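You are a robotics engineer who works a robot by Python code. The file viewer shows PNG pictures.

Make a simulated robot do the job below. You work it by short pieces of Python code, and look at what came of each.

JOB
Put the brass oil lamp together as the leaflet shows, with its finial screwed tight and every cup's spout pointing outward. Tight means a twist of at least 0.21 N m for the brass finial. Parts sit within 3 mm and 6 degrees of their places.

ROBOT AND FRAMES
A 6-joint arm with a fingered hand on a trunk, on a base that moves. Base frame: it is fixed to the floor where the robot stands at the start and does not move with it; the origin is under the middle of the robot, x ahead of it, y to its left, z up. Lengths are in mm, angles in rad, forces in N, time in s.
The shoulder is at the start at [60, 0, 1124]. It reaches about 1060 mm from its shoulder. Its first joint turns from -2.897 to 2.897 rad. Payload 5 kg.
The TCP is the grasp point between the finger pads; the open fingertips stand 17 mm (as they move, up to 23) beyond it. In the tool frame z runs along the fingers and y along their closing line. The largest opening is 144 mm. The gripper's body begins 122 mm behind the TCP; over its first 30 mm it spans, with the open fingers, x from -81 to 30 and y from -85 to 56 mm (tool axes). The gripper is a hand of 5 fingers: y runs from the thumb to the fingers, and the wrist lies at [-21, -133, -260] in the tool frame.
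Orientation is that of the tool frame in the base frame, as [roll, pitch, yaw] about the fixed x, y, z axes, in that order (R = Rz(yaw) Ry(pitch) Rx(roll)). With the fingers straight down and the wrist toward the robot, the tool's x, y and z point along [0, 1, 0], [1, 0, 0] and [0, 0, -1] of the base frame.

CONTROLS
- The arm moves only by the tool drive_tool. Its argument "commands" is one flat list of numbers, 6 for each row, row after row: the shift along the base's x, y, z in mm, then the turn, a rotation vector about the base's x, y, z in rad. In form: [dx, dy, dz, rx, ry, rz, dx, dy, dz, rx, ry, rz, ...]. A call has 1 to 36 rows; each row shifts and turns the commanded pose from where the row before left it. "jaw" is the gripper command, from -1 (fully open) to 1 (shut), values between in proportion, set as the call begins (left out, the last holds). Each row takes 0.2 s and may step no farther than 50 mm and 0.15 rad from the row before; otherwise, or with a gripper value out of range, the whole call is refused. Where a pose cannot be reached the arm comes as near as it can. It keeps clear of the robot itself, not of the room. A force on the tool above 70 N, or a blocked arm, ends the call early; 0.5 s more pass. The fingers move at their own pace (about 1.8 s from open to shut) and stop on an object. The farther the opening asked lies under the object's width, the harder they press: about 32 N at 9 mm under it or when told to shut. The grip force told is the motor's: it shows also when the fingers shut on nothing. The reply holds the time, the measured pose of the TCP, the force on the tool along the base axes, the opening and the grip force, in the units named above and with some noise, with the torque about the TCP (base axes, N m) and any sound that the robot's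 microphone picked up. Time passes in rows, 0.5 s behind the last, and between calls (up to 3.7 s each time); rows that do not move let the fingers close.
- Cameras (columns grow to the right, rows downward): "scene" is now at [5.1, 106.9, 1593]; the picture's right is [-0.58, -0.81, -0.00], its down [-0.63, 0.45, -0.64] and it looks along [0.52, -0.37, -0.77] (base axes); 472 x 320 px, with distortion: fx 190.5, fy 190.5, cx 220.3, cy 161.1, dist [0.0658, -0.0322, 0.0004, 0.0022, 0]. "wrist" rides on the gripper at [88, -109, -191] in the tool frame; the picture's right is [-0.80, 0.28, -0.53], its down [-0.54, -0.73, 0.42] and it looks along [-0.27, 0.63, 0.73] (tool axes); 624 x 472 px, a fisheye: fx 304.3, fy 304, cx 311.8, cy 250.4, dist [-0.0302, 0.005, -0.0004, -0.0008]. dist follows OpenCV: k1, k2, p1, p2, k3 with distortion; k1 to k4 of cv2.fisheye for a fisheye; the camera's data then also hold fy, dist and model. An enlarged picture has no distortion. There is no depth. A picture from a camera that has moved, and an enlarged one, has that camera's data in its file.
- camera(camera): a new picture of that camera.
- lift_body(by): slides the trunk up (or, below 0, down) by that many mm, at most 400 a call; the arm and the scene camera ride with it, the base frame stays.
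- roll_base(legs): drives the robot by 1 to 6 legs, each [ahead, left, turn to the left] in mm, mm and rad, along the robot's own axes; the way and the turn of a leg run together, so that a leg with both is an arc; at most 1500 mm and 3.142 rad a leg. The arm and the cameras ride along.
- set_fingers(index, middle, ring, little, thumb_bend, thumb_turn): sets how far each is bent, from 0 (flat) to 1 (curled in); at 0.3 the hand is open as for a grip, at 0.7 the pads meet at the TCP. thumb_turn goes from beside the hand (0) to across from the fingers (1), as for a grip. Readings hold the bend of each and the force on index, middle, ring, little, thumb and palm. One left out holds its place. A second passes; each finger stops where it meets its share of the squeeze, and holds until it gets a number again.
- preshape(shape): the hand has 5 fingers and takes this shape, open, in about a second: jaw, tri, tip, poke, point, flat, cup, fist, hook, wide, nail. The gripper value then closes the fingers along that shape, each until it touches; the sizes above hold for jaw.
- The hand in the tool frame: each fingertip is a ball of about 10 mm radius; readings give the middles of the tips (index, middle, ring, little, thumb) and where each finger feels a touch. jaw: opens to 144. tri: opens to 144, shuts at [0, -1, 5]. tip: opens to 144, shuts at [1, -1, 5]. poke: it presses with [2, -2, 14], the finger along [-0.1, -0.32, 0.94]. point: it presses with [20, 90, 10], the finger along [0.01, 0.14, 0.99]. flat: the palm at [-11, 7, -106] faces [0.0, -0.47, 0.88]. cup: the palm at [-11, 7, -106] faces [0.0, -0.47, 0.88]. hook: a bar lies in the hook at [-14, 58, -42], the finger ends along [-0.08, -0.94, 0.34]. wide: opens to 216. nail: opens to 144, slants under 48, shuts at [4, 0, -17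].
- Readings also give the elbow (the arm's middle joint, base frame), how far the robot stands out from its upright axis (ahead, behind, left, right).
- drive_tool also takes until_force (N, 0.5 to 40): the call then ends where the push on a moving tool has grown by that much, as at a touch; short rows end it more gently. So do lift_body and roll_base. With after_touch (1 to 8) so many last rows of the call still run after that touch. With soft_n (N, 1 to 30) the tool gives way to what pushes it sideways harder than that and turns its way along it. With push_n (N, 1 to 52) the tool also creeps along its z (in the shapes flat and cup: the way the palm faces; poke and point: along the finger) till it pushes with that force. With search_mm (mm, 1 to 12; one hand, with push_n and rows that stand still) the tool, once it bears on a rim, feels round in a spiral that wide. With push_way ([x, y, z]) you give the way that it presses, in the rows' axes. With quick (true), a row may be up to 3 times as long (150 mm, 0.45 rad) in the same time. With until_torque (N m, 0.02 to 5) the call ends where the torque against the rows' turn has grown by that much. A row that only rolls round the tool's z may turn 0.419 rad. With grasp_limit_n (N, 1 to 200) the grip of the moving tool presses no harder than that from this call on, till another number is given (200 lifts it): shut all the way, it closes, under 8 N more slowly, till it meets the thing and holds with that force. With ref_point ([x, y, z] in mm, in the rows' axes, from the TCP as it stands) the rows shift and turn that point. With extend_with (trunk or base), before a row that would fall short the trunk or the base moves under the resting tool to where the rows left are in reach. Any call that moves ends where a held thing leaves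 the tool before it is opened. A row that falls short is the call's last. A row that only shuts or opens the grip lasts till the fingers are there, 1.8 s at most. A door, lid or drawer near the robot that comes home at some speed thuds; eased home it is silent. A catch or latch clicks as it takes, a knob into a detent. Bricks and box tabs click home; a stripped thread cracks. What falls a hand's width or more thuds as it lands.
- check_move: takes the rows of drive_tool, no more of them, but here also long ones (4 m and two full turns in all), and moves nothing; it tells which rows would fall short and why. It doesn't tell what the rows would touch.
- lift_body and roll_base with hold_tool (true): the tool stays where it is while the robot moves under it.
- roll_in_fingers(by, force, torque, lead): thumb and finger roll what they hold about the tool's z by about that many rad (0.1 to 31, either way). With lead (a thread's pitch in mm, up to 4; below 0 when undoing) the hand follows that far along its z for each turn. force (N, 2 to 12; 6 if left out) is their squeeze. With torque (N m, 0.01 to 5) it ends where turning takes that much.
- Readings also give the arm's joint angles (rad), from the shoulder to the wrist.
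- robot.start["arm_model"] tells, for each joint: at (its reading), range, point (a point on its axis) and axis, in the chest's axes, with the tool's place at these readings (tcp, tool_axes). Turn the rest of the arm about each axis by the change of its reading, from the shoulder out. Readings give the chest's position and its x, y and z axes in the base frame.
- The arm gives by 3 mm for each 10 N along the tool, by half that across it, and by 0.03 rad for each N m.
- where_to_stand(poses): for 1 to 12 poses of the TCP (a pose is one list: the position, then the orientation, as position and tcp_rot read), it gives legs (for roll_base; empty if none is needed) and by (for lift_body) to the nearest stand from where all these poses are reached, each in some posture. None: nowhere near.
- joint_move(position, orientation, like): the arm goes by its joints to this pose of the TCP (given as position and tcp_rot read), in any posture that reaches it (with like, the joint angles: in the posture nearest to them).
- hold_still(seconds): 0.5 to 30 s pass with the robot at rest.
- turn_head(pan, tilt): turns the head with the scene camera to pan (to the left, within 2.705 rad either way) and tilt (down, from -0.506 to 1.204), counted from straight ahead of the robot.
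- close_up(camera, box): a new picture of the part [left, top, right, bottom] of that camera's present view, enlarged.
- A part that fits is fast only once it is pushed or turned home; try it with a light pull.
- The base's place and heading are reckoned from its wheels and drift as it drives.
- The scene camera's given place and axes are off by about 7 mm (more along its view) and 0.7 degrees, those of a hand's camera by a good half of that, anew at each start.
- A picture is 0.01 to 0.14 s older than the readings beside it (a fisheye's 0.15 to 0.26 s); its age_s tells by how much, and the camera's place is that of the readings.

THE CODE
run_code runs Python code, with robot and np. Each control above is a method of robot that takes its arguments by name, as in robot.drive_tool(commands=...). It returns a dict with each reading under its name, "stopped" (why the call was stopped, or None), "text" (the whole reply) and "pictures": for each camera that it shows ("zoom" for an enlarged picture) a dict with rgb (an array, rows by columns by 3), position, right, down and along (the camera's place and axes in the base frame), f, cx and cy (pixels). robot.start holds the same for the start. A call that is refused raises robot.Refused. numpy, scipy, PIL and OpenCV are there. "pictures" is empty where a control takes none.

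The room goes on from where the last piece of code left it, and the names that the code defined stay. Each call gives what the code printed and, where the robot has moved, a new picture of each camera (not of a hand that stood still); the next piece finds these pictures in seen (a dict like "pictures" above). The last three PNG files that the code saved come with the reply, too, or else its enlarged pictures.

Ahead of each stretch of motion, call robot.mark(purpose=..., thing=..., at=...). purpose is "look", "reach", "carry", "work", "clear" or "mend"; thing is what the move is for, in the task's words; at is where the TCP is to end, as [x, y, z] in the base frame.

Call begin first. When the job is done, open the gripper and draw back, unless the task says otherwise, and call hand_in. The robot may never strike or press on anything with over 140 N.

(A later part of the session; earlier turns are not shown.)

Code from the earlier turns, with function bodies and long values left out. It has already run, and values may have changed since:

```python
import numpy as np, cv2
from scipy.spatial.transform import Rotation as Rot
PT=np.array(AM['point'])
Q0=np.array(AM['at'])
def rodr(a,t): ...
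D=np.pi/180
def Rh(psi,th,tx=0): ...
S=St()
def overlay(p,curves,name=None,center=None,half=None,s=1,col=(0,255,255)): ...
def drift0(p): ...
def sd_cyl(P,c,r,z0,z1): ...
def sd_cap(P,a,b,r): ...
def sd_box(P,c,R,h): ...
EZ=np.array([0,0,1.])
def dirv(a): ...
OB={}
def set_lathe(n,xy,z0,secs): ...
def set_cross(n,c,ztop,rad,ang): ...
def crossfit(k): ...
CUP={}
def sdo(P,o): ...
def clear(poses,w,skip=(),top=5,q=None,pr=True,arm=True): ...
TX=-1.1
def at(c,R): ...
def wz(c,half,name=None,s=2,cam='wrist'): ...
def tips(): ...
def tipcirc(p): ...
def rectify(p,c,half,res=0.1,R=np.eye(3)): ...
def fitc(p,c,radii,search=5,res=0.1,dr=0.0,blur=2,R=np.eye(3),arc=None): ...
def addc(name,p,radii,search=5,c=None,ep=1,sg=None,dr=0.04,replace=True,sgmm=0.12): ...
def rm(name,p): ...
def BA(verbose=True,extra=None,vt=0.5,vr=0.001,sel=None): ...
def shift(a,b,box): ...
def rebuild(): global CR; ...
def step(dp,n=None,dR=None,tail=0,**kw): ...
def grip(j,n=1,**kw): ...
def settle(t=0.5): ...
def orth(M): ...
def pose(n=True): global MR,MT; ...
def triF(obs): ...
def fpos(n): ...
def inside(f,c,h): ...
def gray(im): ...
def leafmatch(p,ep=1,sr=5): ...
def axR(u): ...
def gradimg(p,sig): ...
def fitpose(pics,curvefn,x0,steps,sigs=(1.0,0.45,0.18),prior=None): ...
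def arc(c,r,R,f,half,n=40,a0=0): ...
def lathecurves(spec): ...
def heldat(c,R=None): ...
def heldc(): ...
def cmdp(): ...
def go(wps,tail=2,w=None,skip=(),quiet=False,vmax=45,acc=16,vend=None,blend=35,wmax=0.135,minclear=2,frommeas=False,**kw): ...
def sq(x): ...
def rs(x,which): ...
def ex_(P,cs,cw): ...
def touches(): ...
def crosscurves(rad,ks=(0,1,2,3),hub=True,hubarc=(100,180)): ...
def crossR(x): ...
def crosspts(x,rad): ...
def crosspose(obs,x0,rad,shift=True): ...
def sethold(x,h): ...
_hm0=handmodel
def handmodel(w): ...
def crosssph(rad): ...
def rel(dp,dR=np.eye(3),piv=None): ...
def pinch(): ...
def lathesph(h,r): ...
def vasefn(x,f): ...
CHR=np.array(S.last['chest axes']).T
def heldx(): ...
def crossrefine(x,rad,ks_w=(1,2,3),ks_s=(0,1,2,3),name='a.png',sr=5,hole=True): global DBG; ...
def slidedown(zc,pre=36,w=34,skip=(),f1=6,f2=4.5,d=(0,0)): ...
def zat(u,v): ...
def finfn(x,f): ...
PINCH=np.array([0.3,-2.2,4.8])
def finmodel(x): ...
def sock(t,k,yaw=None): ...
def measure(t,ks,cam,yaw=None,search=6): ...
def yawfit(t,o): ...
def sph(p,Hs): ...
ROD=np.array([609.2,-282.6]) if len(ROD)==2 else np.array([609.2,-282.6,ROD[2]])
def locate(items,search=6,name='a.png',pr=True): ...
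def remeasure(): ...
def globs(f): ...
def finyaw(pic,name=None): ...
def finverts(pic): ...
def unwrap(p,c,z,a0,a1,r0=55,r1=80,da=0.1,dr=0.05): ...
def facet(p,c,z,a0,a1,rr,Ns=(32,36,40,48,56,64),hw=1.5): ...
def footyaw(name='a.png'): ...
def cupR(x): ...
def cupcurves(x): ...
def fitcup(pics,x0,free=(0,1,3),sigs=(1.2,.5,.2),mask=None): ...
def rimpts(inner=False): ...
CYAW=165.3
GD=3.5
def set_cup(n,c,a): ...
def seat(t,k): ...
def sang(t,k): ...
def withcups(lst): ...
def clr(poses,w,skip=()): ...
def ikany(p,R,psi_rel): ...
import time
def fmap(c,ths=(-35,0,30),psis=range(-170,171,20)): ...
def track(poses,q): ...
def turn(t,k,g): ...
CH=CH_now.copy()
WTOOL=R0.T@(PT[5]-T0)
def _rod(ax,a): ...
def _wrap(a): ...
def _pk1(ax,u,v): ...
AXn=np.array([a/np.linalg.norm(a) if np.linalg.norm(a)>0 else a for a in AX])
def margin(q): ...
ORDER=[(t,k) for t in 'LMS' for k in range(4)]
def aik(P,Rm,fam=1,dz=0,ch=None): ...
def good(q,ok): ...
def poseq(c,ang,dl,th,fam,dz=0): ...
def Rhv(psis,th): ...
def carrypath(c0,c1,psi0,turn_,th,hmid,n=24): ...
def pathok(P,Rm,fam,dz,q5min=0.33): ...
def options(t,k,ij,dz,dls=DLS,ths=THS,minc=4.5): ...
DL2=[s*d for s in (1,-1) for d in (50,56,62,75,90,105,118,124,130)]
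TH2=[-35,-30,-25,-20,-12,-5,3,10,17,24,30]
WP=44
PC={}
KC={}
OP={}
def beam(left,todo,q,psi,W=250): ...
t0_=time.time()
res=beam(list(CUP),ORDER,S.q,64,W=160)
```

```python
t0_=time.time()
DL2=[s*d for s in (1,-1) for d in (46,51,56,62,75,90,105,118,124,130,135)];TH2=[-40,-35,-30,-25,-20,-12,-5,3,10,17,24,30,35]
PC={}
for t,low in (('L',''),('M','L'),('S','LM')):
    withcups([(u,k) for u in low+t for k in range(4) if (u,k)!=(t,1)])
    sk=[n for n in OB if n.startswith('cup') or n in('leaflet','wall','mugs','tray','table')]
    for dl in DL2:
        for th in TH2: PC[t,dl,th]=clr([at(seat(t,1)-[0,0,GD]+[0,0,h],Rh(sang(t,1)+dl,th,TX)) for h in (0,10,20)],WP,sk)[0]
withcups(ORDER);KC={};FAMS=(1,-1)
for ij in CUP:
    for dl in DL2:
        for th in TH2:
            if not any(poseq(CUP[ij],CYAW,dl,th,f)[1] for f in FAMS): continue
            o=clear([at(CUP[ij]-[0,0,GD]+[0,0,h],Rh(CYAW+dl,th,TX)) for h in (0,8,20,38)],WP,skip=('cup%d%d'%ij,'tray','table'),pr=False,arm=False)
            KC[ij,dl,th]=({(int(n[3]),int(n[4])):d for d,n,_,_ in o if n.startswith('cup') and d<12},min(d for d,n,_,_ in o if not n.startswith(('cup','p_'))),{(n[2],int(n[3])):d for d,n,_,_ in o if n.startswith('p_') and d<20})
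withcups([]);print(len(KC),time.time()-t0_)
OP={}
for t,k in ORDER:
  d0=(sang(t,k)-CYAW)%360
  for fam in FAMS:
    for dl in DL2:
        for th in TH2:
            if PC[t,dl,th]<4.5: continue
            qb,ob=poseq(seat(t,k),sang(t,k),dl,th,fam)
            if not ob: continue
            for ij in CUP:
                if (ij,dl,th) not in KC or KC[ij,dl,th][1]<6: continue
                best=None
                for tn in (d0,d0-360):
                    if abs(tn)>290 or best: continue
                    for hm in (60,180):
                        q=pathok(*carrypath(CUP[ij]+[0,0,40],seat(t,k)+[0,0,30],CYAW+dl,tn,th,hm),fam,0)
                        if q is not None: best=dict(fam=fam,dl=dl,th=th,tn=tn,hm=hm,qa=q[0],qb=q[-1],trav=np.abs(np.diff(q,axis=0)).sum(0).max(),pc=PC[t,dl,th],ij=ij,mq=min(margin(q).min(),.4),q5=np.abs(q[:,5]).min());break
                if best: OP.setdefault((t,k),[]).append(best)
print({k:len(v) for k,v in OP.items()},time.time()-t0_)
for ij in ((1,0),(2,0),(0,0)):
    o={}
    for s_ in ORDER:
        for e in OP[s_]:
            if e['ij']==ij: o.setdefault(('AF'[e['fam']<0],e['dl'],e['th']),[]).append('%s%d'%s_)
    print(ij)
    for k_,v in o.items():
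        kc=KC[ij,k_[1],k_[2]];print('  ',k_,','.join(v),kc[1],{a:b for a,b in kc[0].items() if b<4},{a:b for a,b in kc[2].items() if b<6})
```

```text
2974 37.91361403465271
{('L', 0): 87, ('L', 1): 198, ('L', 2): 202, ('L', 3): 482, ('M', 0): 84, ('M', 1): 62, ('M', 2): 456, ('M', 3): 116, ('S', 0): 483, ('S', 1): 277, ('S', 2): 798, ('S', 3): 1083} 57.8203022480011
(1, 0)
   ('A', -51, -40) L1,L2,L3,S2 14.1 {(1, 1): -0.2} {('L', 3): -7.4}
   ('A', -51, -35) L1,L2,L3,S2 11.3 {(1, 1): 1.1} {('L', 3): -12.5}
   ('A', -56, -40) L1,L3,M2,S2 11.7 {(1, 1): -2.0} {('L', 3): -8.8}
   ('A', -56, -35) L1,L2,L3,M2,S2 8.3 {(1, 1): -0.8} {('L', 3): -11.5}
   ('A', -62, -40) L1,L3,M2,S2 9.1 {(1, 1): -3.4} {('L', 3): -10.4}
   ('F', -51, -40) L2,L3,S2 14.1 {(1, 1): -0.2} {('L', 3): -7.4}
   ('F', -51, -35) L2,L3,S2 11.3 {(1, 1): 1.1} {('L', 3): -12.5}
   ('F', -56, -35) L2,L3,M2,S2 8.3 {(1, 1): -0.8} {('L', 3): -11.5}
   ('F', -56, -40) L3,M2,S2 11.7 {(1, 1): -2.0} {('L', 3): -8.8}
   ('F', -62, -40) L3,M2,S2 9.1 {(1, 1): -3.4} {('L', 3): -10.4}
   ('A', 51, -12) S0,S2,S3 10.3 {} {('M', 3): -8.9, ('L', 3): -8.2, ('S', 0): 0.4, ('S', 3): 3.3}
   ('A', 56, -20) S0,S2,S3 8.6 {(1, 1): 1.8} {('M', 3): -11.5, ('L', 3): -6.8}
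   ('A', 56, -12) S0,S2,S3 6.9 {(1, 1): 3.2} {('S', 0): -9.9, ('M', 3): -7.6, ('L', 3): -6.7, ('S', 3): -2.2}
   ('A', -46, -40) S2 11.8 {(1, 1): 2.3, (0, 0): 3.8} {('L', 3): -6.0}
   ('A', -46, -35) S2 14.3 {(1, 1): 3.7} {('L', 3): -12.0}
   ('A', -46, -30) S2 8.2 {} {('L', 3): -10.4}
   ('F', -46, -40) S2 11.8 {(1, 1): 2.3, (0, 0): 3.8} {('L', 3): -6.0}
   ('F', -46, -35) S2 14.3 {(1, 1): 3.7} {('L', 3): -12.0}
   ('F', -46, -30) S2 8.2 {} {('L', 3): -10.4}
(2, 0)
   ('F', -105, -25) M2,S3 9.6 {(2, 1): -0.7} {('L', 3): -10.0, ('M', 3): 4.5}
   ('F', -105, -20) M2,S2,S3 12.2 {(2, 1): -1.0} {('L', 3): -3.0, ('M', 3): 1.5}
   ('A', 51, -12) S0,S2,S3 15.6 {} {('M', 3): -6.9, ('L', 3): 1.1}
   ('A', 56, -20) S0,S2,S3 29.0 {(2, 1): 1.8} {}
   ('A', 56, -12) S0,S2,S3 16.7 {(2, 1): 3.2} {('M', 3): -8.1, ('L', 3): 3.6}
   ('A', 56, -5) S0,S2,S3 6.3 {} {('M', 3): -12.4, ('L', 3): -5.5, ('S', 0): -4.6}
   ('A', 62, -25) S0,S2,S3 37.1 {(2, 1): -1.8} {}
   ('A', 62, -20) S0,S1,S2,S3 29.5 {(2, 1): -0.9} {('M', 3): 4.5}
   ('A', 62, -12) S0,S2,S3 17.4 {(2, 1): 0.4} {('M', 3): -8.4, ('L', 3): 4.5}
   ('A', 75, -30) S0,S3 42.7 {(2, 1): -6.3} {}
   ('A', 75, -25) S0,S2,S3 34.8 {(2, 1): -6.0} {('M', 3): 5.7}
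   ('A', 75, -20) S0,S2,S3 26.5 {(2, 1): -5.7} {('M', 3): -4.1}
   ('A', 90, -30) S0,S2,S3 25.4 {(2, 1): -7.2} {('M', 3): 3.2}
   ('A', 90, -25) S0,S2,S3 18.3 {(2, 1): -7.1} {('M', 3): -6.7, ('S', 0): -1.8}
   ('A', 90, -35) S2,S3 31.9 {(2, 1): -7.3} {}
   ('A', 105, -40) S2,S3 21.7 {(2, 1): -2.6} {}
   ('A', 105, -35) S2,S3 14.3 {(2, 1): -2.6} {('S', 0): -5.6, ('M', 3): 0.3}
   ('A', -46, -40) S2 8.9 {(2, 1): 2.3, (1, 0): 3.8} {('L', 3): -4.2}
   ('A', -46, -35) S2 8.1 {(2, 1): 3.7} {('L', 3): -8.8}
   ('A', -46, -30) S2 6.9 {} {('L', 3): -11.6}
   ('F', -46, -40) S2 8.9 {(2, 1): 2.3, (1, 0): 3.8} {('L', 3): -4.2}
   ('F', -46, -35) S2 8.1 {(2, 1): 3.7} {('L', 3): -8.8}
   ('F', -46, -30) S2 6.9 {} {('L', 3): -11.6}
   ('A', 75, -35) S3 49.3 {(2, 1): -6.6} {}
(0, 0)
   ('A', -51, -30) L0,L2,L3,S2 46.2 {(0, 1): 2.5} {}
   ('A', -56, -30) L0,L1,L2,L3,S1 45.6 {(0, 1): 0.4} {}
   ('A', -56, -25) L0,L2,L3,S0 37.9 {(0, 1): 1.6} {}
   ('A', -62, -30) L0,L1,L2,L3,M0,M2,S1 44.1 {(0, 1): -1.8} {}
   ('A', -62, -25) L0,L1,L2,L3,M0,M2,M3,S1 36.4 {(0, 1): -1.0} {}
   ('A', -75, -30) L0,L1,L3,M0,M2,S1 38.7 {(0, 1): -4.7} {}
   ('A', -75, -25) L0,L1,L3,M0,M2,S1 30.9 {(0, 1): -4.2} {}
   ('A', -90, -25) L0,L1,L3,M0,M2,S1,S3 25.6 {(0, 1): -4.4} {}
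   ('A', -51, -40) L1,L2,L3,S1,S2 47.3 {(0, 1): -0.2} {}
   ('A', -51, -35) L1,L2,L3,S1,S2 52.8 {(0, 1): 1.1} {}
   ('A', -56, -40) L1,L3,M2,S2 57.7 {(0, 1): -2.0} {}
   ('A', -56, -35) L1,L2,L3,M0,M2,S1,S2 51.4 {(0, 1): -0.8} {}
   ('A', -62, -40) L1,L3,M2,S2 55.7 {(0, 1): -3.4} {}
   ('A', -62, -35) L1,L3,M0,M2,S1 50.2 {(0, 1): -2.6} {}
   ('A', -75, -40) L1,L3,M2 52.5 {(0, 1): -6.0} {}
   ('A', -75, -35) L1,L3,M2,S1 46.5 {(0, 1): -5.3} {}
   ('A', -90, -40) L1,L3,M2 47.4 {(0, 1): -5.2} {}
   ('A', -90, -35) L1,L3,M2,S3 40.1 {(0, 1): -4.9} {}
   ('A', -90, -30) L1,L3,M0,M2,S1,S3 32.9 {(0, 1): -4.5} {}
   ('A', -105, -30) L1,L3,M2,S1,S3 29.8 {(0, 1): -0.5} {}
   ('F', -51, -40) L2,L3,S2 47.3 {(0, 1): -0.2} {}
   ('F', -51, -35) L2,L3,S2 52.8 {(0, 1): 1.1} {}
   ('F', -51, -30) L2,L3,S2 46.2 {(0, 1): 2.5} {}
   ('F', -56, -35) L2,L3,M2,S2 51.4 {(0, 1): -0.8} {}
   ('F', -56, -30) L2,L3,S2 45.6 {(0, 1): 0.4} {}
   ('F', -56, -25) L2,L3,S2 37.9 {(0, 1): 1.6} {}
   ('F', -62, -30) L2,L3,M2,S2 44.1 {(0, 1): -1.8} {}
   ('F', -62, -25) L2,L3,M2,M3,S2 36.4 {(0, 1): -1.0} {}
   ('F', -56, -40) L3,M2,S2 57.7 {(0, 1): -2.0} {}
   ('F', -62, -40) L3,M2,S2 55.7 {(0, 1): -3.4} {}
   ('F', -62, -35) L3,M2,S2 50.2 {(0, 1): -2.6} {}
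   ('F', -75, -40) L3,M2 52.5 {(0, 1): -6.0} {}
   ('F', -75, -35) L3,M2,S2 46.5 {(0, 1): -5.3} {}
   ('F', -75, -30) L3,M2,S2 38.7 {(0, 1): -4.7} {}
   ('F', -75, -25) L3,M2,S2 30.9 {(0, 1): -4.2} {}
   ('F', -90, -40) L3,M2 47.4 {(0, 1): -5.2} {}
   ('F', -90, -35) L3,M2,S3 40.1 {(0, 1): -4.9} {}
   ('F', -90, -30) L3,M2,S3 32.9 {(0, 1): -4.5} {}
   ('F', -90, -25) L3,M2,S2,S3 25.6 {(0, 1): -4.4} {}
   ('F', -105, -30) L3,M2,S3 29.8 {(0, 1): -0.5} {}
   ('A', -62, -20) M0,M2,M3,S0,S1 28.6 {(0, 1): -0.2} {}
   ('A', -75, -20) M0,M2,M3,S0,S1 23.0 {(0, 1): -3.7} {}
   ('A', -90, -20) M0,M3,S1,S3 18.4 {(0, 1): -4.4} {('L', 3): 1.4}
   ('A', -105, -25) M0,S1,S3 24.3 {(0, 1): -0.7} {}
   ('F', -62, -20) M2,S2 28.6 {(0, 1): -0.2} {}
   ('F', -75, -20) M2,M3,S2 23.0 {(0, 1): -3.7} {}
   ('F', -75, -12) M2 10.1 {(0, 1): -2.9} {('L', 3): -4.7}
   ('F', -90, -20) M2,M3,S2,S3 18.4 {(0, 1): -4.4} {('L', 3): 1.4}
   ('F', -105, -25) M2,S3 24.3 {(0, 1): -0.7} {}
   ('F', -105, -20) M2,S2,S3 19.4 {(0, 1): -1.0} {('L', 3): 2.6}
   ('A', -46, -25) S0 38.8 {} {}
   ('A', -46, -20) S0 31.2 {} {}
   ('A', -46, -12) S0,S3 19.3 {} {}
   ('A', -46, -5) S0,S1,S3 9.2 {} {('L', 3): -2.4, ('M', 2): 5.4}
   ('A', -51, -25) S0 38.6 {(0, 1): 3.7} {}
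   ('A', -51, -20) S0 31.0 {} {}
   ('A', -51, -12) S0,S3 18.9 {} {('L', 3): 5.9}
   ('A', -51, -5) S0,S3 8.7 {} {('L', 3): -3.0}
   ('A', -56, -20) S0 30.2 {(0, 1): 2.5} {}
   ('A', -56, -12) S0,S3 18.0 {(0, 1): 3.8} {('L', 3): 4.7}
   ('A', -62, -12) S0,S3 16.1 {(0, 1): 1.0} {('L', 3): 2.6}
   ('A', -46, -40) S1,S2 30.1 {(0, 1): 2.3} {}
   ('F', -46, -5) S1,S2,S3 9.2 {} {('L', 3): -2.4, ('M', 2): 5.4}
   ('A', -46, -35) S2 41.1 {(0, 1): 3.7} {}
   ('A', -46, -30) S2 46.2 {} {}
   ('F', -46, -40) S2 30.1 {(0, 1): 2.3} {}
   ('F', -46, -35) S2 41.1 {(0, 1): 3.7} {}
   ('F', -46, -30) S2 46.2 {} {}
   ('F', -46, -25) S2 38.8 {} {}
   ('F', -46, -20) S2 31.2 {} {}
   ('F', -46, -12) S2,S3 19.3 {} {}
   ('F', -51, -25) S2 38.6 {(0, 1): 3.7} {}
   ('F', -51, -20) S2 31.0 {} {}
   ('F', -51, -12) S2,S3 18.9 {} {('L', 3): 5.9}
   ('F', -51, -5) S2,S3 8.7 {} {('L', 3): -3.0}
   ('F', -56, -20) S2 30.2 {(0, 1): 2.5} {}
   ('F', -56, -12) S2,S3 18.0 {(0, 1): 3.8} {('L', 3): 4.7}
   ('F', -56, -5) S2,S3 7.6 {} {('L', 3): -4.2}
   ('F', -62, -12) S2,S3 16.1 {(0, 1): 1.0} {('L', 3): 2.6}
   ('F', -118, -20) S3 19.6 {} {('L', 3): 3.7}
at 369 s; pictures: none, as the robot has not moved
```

```python
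from collections import defaultdict
GRP=defaultdict(list)
for s_ in ORDER:
    for e in OP[s_]: GRP[s_,e['ij']].append(e)
_cache={}
def bestopts(s_,ij,lf,placed):
    nbs=frozenset(n for n in lf if n!=ij and abs(n[0]-ij[0])<=1 and abs(n[1]-ij[1])<=2);pl=frozenset(p for p in placed if p in (('L',3),('M',3),('S',0),('S',3),('M',2)))
    key=(s_,ij,nbs,pl)
    if key not in _cache:
        b={}
        for e in GRP[s_,ij]:
            nb,oth,pc_=KC[ij,e['dl'],e['th']];kc=min([d for n,d in nb.items() if n in nbs]+[12]);lc=min([d for n,d in pc_.items() if n in placed]+[oth])
            if kc<2.4 or lc<6: continue
            c_=e['trav']*.7+abs(e['tn'])*D*.5+max(0,6.5-kc)*.5+max(0,11-e['pc'])*.3+max(0,14-lc)*.15+(.4-e['mq'])*2+max(0,.7-e['q5'])*2+abs(e['th'])*.01
            k_=(e['fam'],np.sign(e['dl']))
            if k_ not in b or b[k_][0]>c_: b[k_]=(c_,e,kc,lc)
        _cache[key]=list(b.values())
    return _cache[key]
def beam(left,todo,q,psi,W=3000):
    st=[(0.,frozenset(left),tuple(todo),q,psi,[])]
    for step_ in range(len(todo)):
        nx={}
        for cost,lf,td,qq,ps_,hist in st:
            tier=td[0][0];placed=[s for s in ORDER if s not in td]
            for s_ in td:
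                if s_[0]!=tier: continue
                for ij in lf:
                    if s_==('L',3) and (1,0) in lf and ij!=(1,0): continue
                    for c0_,e,kc,lc in bestopts(s_,ij,lf,placed):
                        pa=(CYAW+e['dl']);ret=np.abs(e['qa']-qq).max()
                        c_=cost+c0_+ret*.7+abs((pa-ps_+180)%360-180)*D*.5+(1.0 if np.sign(qq[5])!=e['fam'] else 0)
                        key=(lf-{ij},tuple(x for x in td if x!=s_),s_,np.sign(e['dl']),e['fam'])
                        if key not in nx or nx[key][0]>c_: nx[key]=(c_,key[0],key[1],e['qb'],pa+e['tn'],hist+[(s_,e,kc,lc)])
        st=sorted(nx.values(),key=lambda x:x[0])[:W];print(len(nx),end=' ')
    return st
t0_=time.time();res=beam(list(CUP),ORDER,S.q,64,W=5000);print(time.time()-t0_)
def showplan(r_):
    print(round(r_[0],1))
    for s_,e,kc,lc in r_[5]: print(s_,e['ij'],'AF'[e['fam']<0],'dl',e['dl'],'th',e['th'],'turn %.0f'%e['tn'],'hm',e['hm'],'pick',kc,lc,'place',e['pc'],'marg %.2f q5 %.2f'%(e['mq'],e['q5']),e['qa'][[0,1,3,4,5,6]].round(1),e['qb'][[0,1,3,4,5,6]].round(1))
for r_ in res[:2]: showplan(r_)
```

```text
35 320 662 223 478 2052 2350 634 621 1334 396 15 1.8520653247833252
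51.8
('L', 0) (0, 2) A dl -51 th -30 turn 172 hm 60 pick 2.5 27.5 place 5.8 marg 0.40 q5 1.62 [ 0.8  0.8  1.6 -0.1  1.8  2.3] [-0.3  0.8  1.4 -1.3  1.6  1. ]
('L', 1) (0, 3) A dl 90 th 3 turn -98 hm 60 pick 12 22.7 place 16.4 marg 0.21 q5 0.67 [ 0.4  0.4  2.3 -1.5  0.7  2.2] [-0.2  0.8  1.4 -0.5  2.   2.8]
('L', 2) (1, 1) A dl -51 th -30 turn -8 hm 60 pick 2.5 24.8 place 5.8 marg 0.22 q5 1.35 [0.7 0.8 1.6 0.  1.7 2.4] [0.4 0.2 2.3 0.5 1.3 2.6]
('L', 3) (1, 0) A dl -56 th -40 turn 82 hm 60 pick 9.8 11.7 place 13.0 marg 0.36 q5 1.57 [0.7 0.7 1.8 0.3 1.6 2.2] [ 0.2  0.9  1.2 -1.   2.5  1.2]
('M', 0) (0, 1) A dl -56 th -35 turn 216 hm 60 pick 6.2 41.0 place 5.6 marg 0.37 q5 1.28 [0.8 0.7 1.9 0.1 1.6 2.2] [-0.5  0.4  1.9 -1.4  1.3  0.9]
('M', 2) (1, 2) A dl -118 th -35 turn 36 hm 60 pick 5.5 75.7 place 14.2 marg 0.14 q5 0.97 [0.8 0.5 2.2 1.2 1.  2.6] [ 0.6 -0.   2.4  0.6  1.3  2.8]
('M', 3) (0, 0) A dl -62 th -25 turn 126 hm 60 pick 12 36.4 place 6.8 marg 0.36 q5 1.42 [0.7 0.6 2.  0.2 1.4 2.6] [-0.1  0.8  1.2 -1.3  2.3  1.1]
('M', 1) (1, 3) A dl 90 th 3 turn -54 hm 60 pick 12 30.3 place 16.4 marg 0.40 q5 0.73 [ 0.4  0.5  2.1 -1.4  0.7  2.1] [-0.4  0.4  1.7 -0.9  2.   2.3]
('S', 2) (2, 2) A dl 51 th 10 turn -12 hm 60 pick 7.6 59.2 place 11.8 marg 0.40 q5 1.29 [ 0.2  0.7  1.7 -1.1  1.3  2.3] [-0.3  0.2  1.8 -1.1  2.1  2.2]
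('S', 1) (2, 3) A dl 90 th -5 turn -102 hm 60 pick 12 24.5 place 16.4 marg 0.35 q5 0.97 [ 0.3  0.7  1.8 -1.2  1.   1.7] [-0.1  0.5  1.3 -0.7  2.4  2.5]
('S', 0) (2, 1) A dl -51 th -12 turn 168 hm 60 pick 8.8 53.1 place 11.1 marg 0.27 q5 1.53 [ 0.5  0.9  1.3 -0.2  1.9  2.7] [-0.3  0.3  1.7 -1.2  1.5  1.1]
('S', 3) (2, 0) A dl 75 th -30 turn 78 hm 60 pick 12 18.3 place 12.1 marg 0.40 q5 1.24 [ 0.   1.   1.2 -1.2  1.9  1.2] [-0.3  0.   2.1 -1.3  1.2  0.8]
52.3
('L', 0) (0, 2) A dl -51 th -30 turn 172 hm 60 pick 2.5 27.5 place 5.8 marg 0.40 q5 1.62 [ 0.8  0.8  1.6 -0.1  1.8  2.3] [-0.3  0.8  1.4 -1.3  1.6  1. ]
('L', 1) (0, 3) A dl 90 th 3 turn -98 hm 60 pick 12 22.7 place 16.4 marg 0.21 q5 0.67 [ 0.4  0.4  2.3 -1.5  0.7  2.2] [-0.2  0.8  1.4 -0.5  2.   2.8]
('L', 2) (1, 1) A dl -51 th -30 turn -8 hm 60 pick 2.5 24.8 place 5.8 marg 0.22 q5 1.35 [0.7 0.8 1.6 0.  1.7 2.4] [0.4 0.2 2.3 0.5 1.3 2.6]
('L', 3) (1, 0) A dl -56 th -40 turn 82 hm 60 pick 9.8 11.7 place 13.0 marg 0.36 q5 1.57 [0.7 0.7 1.8 0.3 1.6 2.2] [ 0.2  0.9  1.2 -1.   2.5  1.2]
('M', 0) (0, 1) A dl -56 th -35 turn 216 hm 60 pick 6.2 41.0 place 5.6 marg 0.37 q5 1.28 [0.8 0.7 1.9 0.1 1.6 2.2] [-0.5  0.4  1.9 -1.4  1.3  0.9]
('M', 2) (1, 2) A dl -118 th -35 turn 36 hm 60 pick 5.5 75.7 place 14.2 marg 0.14 q5 0.97 [0.8 0.5 2.2 1.2 1.  2.6] [ 0.6 -0.   2.4  0.6  1.3  2.8]
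('M', 3) (0, 0) A dl -62 th -25 turn 126 hm 60 pick 12 36.4 place 6.8 marg 0.36 q5 1.42 [0.7 0.6 2.  0.2 1.4 2.6] [-0.1  0.8  1.2 -1.3  2.3  1.1]
('M', 1) (1, 3) A dl 90 th 3 turn -54 hm 60 pick 12 30.3 place 16.4 marg 0.40 q5 0.73 [ 0.4  0.5  2.1 -1.4  0.7  2.1] [-0.4  0.4  1.7 -0.9  2.   2.3]
('S', 0) (2, 2) A dl -51 th -12 turn 168 hm 60 pick 6.6 72.8 place 11.1 marg 0.37 q5 1.53 [ 0.6  1.   1.1 -0.3  2.   2.6] [-0.3  0.3  1.7 -1.2  1.5  1.1]
('S', 2) (2, 1) A dl 56 th -5 turn -12 hm 60 pick 6.8 18.4 place 11.8 marg 0.40 q5 1.52 [ 0.1  0.8  1.5 -1.   1.5  1.9] [-0.2  0.3  1.7 -1.   2.2  1.8]
('S', 3) (2, 0) A dl 75 th -30 turn 78 hm 60 pick 12 18.3 place 12.1 marg 0.40 q5 1.24 [ 0.   1.   1.2 -1.2  1.9  1.2] [-0.3  0.   2.1 -1.3  1.2  0.8]
('S', 1) (2, 3) A dl 90 th -5 turn -102 hm 60 pick 12 24.5 place 16.4 marg 0.35 q5 0.97 [ 0.3  0.7  1.8 -1.2  1.   1.7] [-0.1  0.5  1.3 -0.7  2.4  2.5]
at 369 s; pictures: none, as the robot has not moved
```

```python
from scipy.ndimage import map_coordinates
from scipy.interpolate import BSpline
G0=np.array([150,-1000,740.]);GS=4.;GN=np.array([226,300,135]);GMAX=60.
def sdfgrid(names):
    Gd=np.full(GN,GMAX,np.float32)
    for n in names:
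        for o in OB[n]:
            if o[0]=='cyl': lo=np.r_[o[1]-o[2],o[3]];hi=np.r_[o[1]+o[2],o[4]]
            elif o[0]=='cap': lo=np.minimum(o[1],o[2])-o[3];hi=np.maximum(o[1],o[2])+o[3]
            else: e=np.abs(o[2])@o[3];lo=o[1]-e;hi=o[1]+e
            i0=np.clip(((lo-GMAX-G0)/GS).astype(int),0,GN);i1=np.clip(((hi+GMAX-G0)/GS).astype(int)+2,0,GN)
            if (i1<=i0).any(): continue
            Pg=np.stack(np.meshgrid(*[G0[a]+GS*np.arange(i0[a],i1[a]) for a in range(3)],indexing='ij'),-1)
            sl=tuple(slice(i0[a],i1[a]) for a in range(3));Gd[sl]=np.minimum(Gd[sl],sdo(Pg.reshape(-1,3),o).reshape(Pg.shape[:3]))
    return Gd
t0_=time.time()
STATIC=[n for n in OB if not n.startswith(('cup','p_'))];GSTAT=sdfgrid(STATIC);print(time.time()-t0_)
def setgrid(skip=()):
    global GRID
    GRID=np.minimum(GSTAT,sdfgrid([n for n in OB if n not in STATIC and n not in skip]))
def sdf(P): return map_coordinates(GRID,((P.reshape(-1,3)-G0)/GS).T,order=1,mode='constant',cval=GMAX).reshape(P.shape[:-1])
_hm00=_hm0
def _hm0(w):
    h_=_hm00(w);h=w/2+10.5
    h_['ttip']=np.vstack([h_['ttip'],[[0,-h-5,13.5,4]]]);h_['itip']=np.vstack([h_['itip'],[[0,h+4,13,3]]]);return h_
def Rv(psi,th): return _rod(EZ,np.asarray(psi)*D)@np.array([[0,1,0],[1,0,0],[0,0,-1.]]).T@_rod(np.array([0,1.,0]),np.asarray(th)*D)@rodr([1,0,0],TX*D)
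def spl(C,n):
    m=len(C);kn=np.r_[[0]*3,np.linspace(0,1,m-2),[1]*3];return BSpline(kn,C,3)(np.linspace(0,1,n))
def X2pose(Xs): Rm=Rv(Xs[:,3],Xs[:,4]);return Xs[:,:3]-Rm@PINCH,Rm
def elbows(q):
    Ra=_rod(AXn[0],q[:,0]-Q0[0]);Rb=_rod(AXn[1],q[:,1]-Q0[1]);return (PT[1]+Ra@Rb@(PT[3]-PT[1]))@CHR.T+CH
def pcost(C,H,fam=1,n=44,det=False,reqmax=24,c0=2.0):
    Xs=spl(C,n);P,Rm=X2pose(Xs);q,ok=aik(P,Rm,fam)
    W_=P[:,None]+np.einsum('nij,mj->nmi',Rm,H[:,:3]);d=sdf(W_)-H[:,3]
    de=np.minimum(np.linalg.norm(W_-W_[0],axis=-1)*.3+np.maximum(d[0],0)*.85,np.linalg.norm(W_-W_[-1],axis=-1)*.3+np.maximum(d[-1],0)*.85)
    req=np.minimum(reqmax,de);v=np.maximum(0,req-d)
    wc=P+Rm@WTOOL;el=elbows(q);A_=el[:,None]+(wc-el)[:,None]*np.linspace(0,1,12)[None,:,None];da=sdf(A_)
    va=np.maximum(0,59.5-da)
    dq=np.abs(np.diff(q,axis=0));step=np.maximum.reduce([np.linalg.norm(np.diff(P,axis=0),axis=1)/45,np.hypot(np.diff(Xs[:,3]),np.diff(Xs[:,4]))*D/.135,dq.max(1)/.22])
    L_=step.sum()+0.6*np.linalg.norm(np.diff(P,axis=0),axis=1).sum()/45+0.15*dq.sum()
    pen=(v.max(1)**2).sum()*.15+(va**2).sum()*.5+(~ok).sum()*30+(np.maximum(0,.14-margin(q))**2).sum()*2000+(np.maximum(0,.55-np.abs(q[:,5]))**2).sum()*150+(np.maximum(0,np.abs(q[:,5])-2.55)**2).sum()*300+(np.maximum(0,.8-q[:,3])**2).sum()*100
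    sm=np.linalg.norm(np.diff(C[:,:3],2,axis=0),axis=1).sum()/150+np.abs(np.diff(C[:,3:],axis=0)).sum()/200
    if det: return dict(L=round(L_,1),pen=round(pen,2),viol=round(float(v.max()),1),dmid=round(float(d[n//5:-n//5].min()),1),marg=round(float(margin(q).min()),2),q5=(round(float(np.abs(q[:,5]).min()),2),round(float(np.abs(q[:,5]).max()),2)),q3=(round(q[:,3].min(),2),round(q[:,3].max(),2)),zmax=round(Xs[:,2].max()))
    return L_+pen+sm
def route(head,tail_,H,nfree=3,lockth=False,fam=1,iters=45,pop=40,seeds=None,rs=0):
    """head/tail_: fixed control points [x,y,z,psi,th]"""
    rng=np.random.default_rng(rs);head=np.array(head,float);tail_=np.array(tail_,float);a,b=head[-1],tail_[0]
    s=np.linspace(0,1,nfree+2)[1:-1,None];lin=a+(b-a)*s;bump=4*s*(1-s)
    def polar(sg,ro):
        pa,pb=a[:2]-ROD[:2],b[:2]-ROD[:2];ta,tb=np.arctan2(pa[1],pa[0]),np.arctan2(pb[1],pb[0]);dt=(tb-ta)%(2*np.pi) if sg>0 else -((ta-tb)%(2*np.pi))
        rr=np.linalg.norm(pa)+(np.linalg.norm(pb)-np.linalg.norm(pa))*s+ro*bump;m=lin.copy();m[:,:2]=ROD[:2]+rr*np.c_[np.cos(ta+dt*s),np.sin(ta+dt*s)];return m
    cands=[m+bump*[0,0,h,0,0] for m in (lin,polar(1,30),polar(-1,30),polar(1,90),polar(-1,90)) for h in (20,90,200,330)]
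    f=lambda m: pcost(np.vstack([head,m,tail_]),H,fam)
    cands.sort(key=f);best=None
    for m0 in cands[:2]:
        mu=m0.copy();sg=np.tile([35,35,35,14,0 if lockth else 7.],(nfree,1));bm,bf=m0,f(m0)
        for it in range(iters):
            Ms=mu+sg*rng.standard_normal((pop,nfree,5));Ms[0]=bm;fs_=np.array([f(m) for m in Ms]);o=np.argsort(fs_)[:pop//5]
            if fs_[o[0]]<bf: bm,bf=Ms[o[0]],fs_[o[0]]
            sg=.75*sg+.25*np.sqrt(((Ms[o]-mu)**2).mean(0));mu=Ms[o].mean(0)
        if best is None or bf<best[0]: best=(bf,bm)
    C=np.vstack([head,best[1],tail_]);print(pcost(C,H,fam,det=True));return C
def timed(C,fam=1,vmax=45,a0=9,a1=7,v0=3,v1=2.5,wmax=.135,dqmax=.22):
    Xs=spl(C,600);P,Rm=X2pose(Xs);q,ok=aik(P,Rm,fam)
    ds=np.maximum.reduce([np.linalg.norm(np.diff(P,axis=0),axis=1),np.hypot(np.diff(Xs[:,3]),np.diff(Xs[:,4]))*D/wmax*vmax,np.abs(np.diff(q,axis=0)).max(1)/dqmax*vmax])+1e-6
    s=np.r_[0,np.cumsum(ds)];sm=(s[1:]+s[:-1])/2
    v=np.minimum.reduce([np.full(len(sm),vmax*1.),np.sqrt(v0**2+2*a0*sm),np.sqrt(v1**2+2*a1*(s[-1]-sm))])
    tg=np.diff(P,axis=0)/ds[:,None];ku=np.linalg.norm(np.gradient(tg,axis=0),axis=1)/ds;v=np.minimum(v,np.sqrt(14/np.maximum(ku,1e-6)))
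    for i in range(1,len(v)): v[i]=min(v[i],np.sqrt(v[i-1]**2+2*12*ds[i]))
    for i in range(len(v)-2,-1,-1): v[i]=min(v[i],np.sqrt(v[i+1]**2+2*12*ds[i]))
    tt=np.r_[0,np.cumsum(ds/v)];n=int(np.ceil(tt[-1]));u=np.interp(np.linspace(0,tt[-1],n+1),tt,np.arange(600))
    Xo=np.stack([np.interp(u,np.arange(600),Xs[:,a]) for a in range(5)],1);P,Rm=X2pose(Xo);return list(zip(P,Rm))
def curX(psi_near=None):
    c=cmdp()+S.Rc@PINCH;Rr=S.Rc@rodr([1,0,0],-TX*D);psi=np.degrees(np.arctan2(Rr[1,1],Rr[0,1]));th=np.degrees(np.arctan2(Rr[2,0],-Rr[2,2]))
    if psi_near is not None: psi=psi_near+(psi-psi_near+180)%360-180
    return np.r_[c,psi,th]
def handH(w): return np.vstack(list(handmodel(w).values()))
setgrid();x_=curX();print(x_,X2pose(x_[None])[0],cmdp(),Rot.from_matrix(X2pose(x_[None])[1][0]@S.Rc.T).as_rotvec()/D,len(handH(44)),time.time()-t0_)
```

```text
41.32217717170715
[ 661.1  -307.12  999.42   65.71    9.87] [[ 662.99 -305.66 1004.14]] [ 662.99 -305.67 1004.15] [-0.07  0.03  0.  ] 189 41.472594022750854
at 369 s; pictures: none, as the robot has not moved
```

```python
def bestopts(s_,ij,lf,placed):
    nbs=frozenset(n for n in lf if n!=ij and abs(n[0]-ij[0])<=1 and abs(n[1]-ij[1])<=2);pl=frozenset(p for p in placed if p in (('L',3),('M',3),('S',0),('S',3),('M',2)))
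    key=(s_,ij,nbs,pl)
    if key not in _cache:
        b={}
        for e in GRP[s_,ij]:
            nb,oth,pc_=KC[ij,e['dl'],e['th']];kc=min([d for n,d in nb.items() if n in nbs]+[12]);lc=min([d for n,d in pc_.items() if n in placed]+[oth])
            if kc<KMIN or lc<6 or e['pc']<PMIN: continue
            c_=e['trav']*.7+abs(e['tn'])*D*.5+max(0,6.5-kc)*.5+max(0,11-e['pc'])*.3+max(0,14-lc)*.15+(.4-e['mq'])*2+max(0,.7-e['q5'])*2+abs(e['th'])*.01
            k_=(e['fam'],np.sign(e['dl']))
            if k_ not in b or b[k_][0]>c_: b[k_]=(c_,e,kc,lc)
        _cache[key]=list(b.values())
    return _cache[key]
for KMIN,PMIN in ((3.5,5),(4.5,6.5),(5.5,8)):
    _cache={};res=beam(list(CUP),ORDER,S.q,64,W=5000);print()
    if res: showplan(res[0])
```

```text
18 153 240 2 2 3 3 0 0 0 0 0 
5 18 15 2 2 2 0 0 0 0 0 0 
4 8 4 2 0 0 0 0 0 0 0 0
at 369 s; pictures: none, as the robot has not moved
```

```python
KMIN,PMIN=2.4,4.5;_cache={};res=beam(list(CUP),ORDER,S.q,64,W=5000);PLAN=res[0][5]
hm=handmodel(34);Hs=np.vstack([hm[k][::2] if k in('thumb','index') else hm[k] for k in ('itip','ttip','thumb','index')])
A2=wz(S.p+[0,0,35],85);B2=wz(S.p+[0,0,50],80,cam='scene')
overlay(A2,sph(A2,Hs),'a.png');overlay(B2,sph(B2,Hs),'b.png');print(S.last['fingertips'])
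GD=3.0
print('th ',(-20,-24,-28,-32,-36))
for dl in (-46,-48,-50,-52,-54,-56):
    o=[]
    for th in (-20,-24,-28,-32,-36):
        a=clr([at(CUP[0,2]-[0,0,GD-h],Rh(CYAW+dl,th,TX)) for h in (0,4,8,16)],46,skip=('cup02','tray'))
        b=clr([at(seat('L',0)-[0,0,GD-h],Rh(sang('L',0)+dl,th,TX)) for h in (0,10,20)],44)
        o.append('%4.1f %s/%4.1f %s'%(a[0],a[2],b[0],b[2]))
    print(dl,' | '.join(o))
```

```text
35 320 662 223 478 2052 2350 634 621 1334 396 15 [[0.2, 26.9, 5.3], [-11.7, -5.0, -67.6], [-36.0, -10.4, -79.0], [-51.9, -11.5, -87.3], [0.4, -28.4, 4.4]]
th  (-20, -24, -28, -32, -36)
-46  7.9 ttip/-0.9 thumb |  6.9 ttip/ 0.7 thumb |  5.8 ttip/ 1.8 thumb |  4.7 ttip/ 2.6 thumb |  3.7 ttip/ 3.4 thumb
-48  6.8 ttip/ 0.7 thumb |  5.8 ttip/ 2.1 thumb |  4.7 ttip/ 3.1 thumb |  3.7 ttip/ 4.0 thumb |  2.6 ttip/ 5.0 thumb
-50  5.7 ttip/ 2.3 thumb |  4.7 ttip/ 3.5 thumb |  3.7 ttip/ 4.5 thumb |  2.7 ttip/ 5.5 thumb |  1.6 ttip/ 6.6 thumb
-52  4.6 ttip/ 3.7 thumb |  3.8 ttip/ 4.9 thumb |  2.8 ttip/ 6.0 thumb |  1.7 ttip/ 7.1 thumb |  0.7 ttip/ 8.3 thumb
-54  3.5 ttip/ 3.9 curled |  2.8 ttip/ 6.3 thumb |  1.9 ttip/ 7.5 thumb |  0.9 ttip/ 8.8 thumb | -0.1 ttip/10.0 thumb
-56  2.5 ttip/ 3.6 curled |  1.8 ttip/ 7.8 thumb |  1.1 ttip/ 9.2 thumb |  0.2 ttip/10.5 thumb | -0.7 ttip/11.8 thumb
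at 369 s; pictures: a.png, b.png
```

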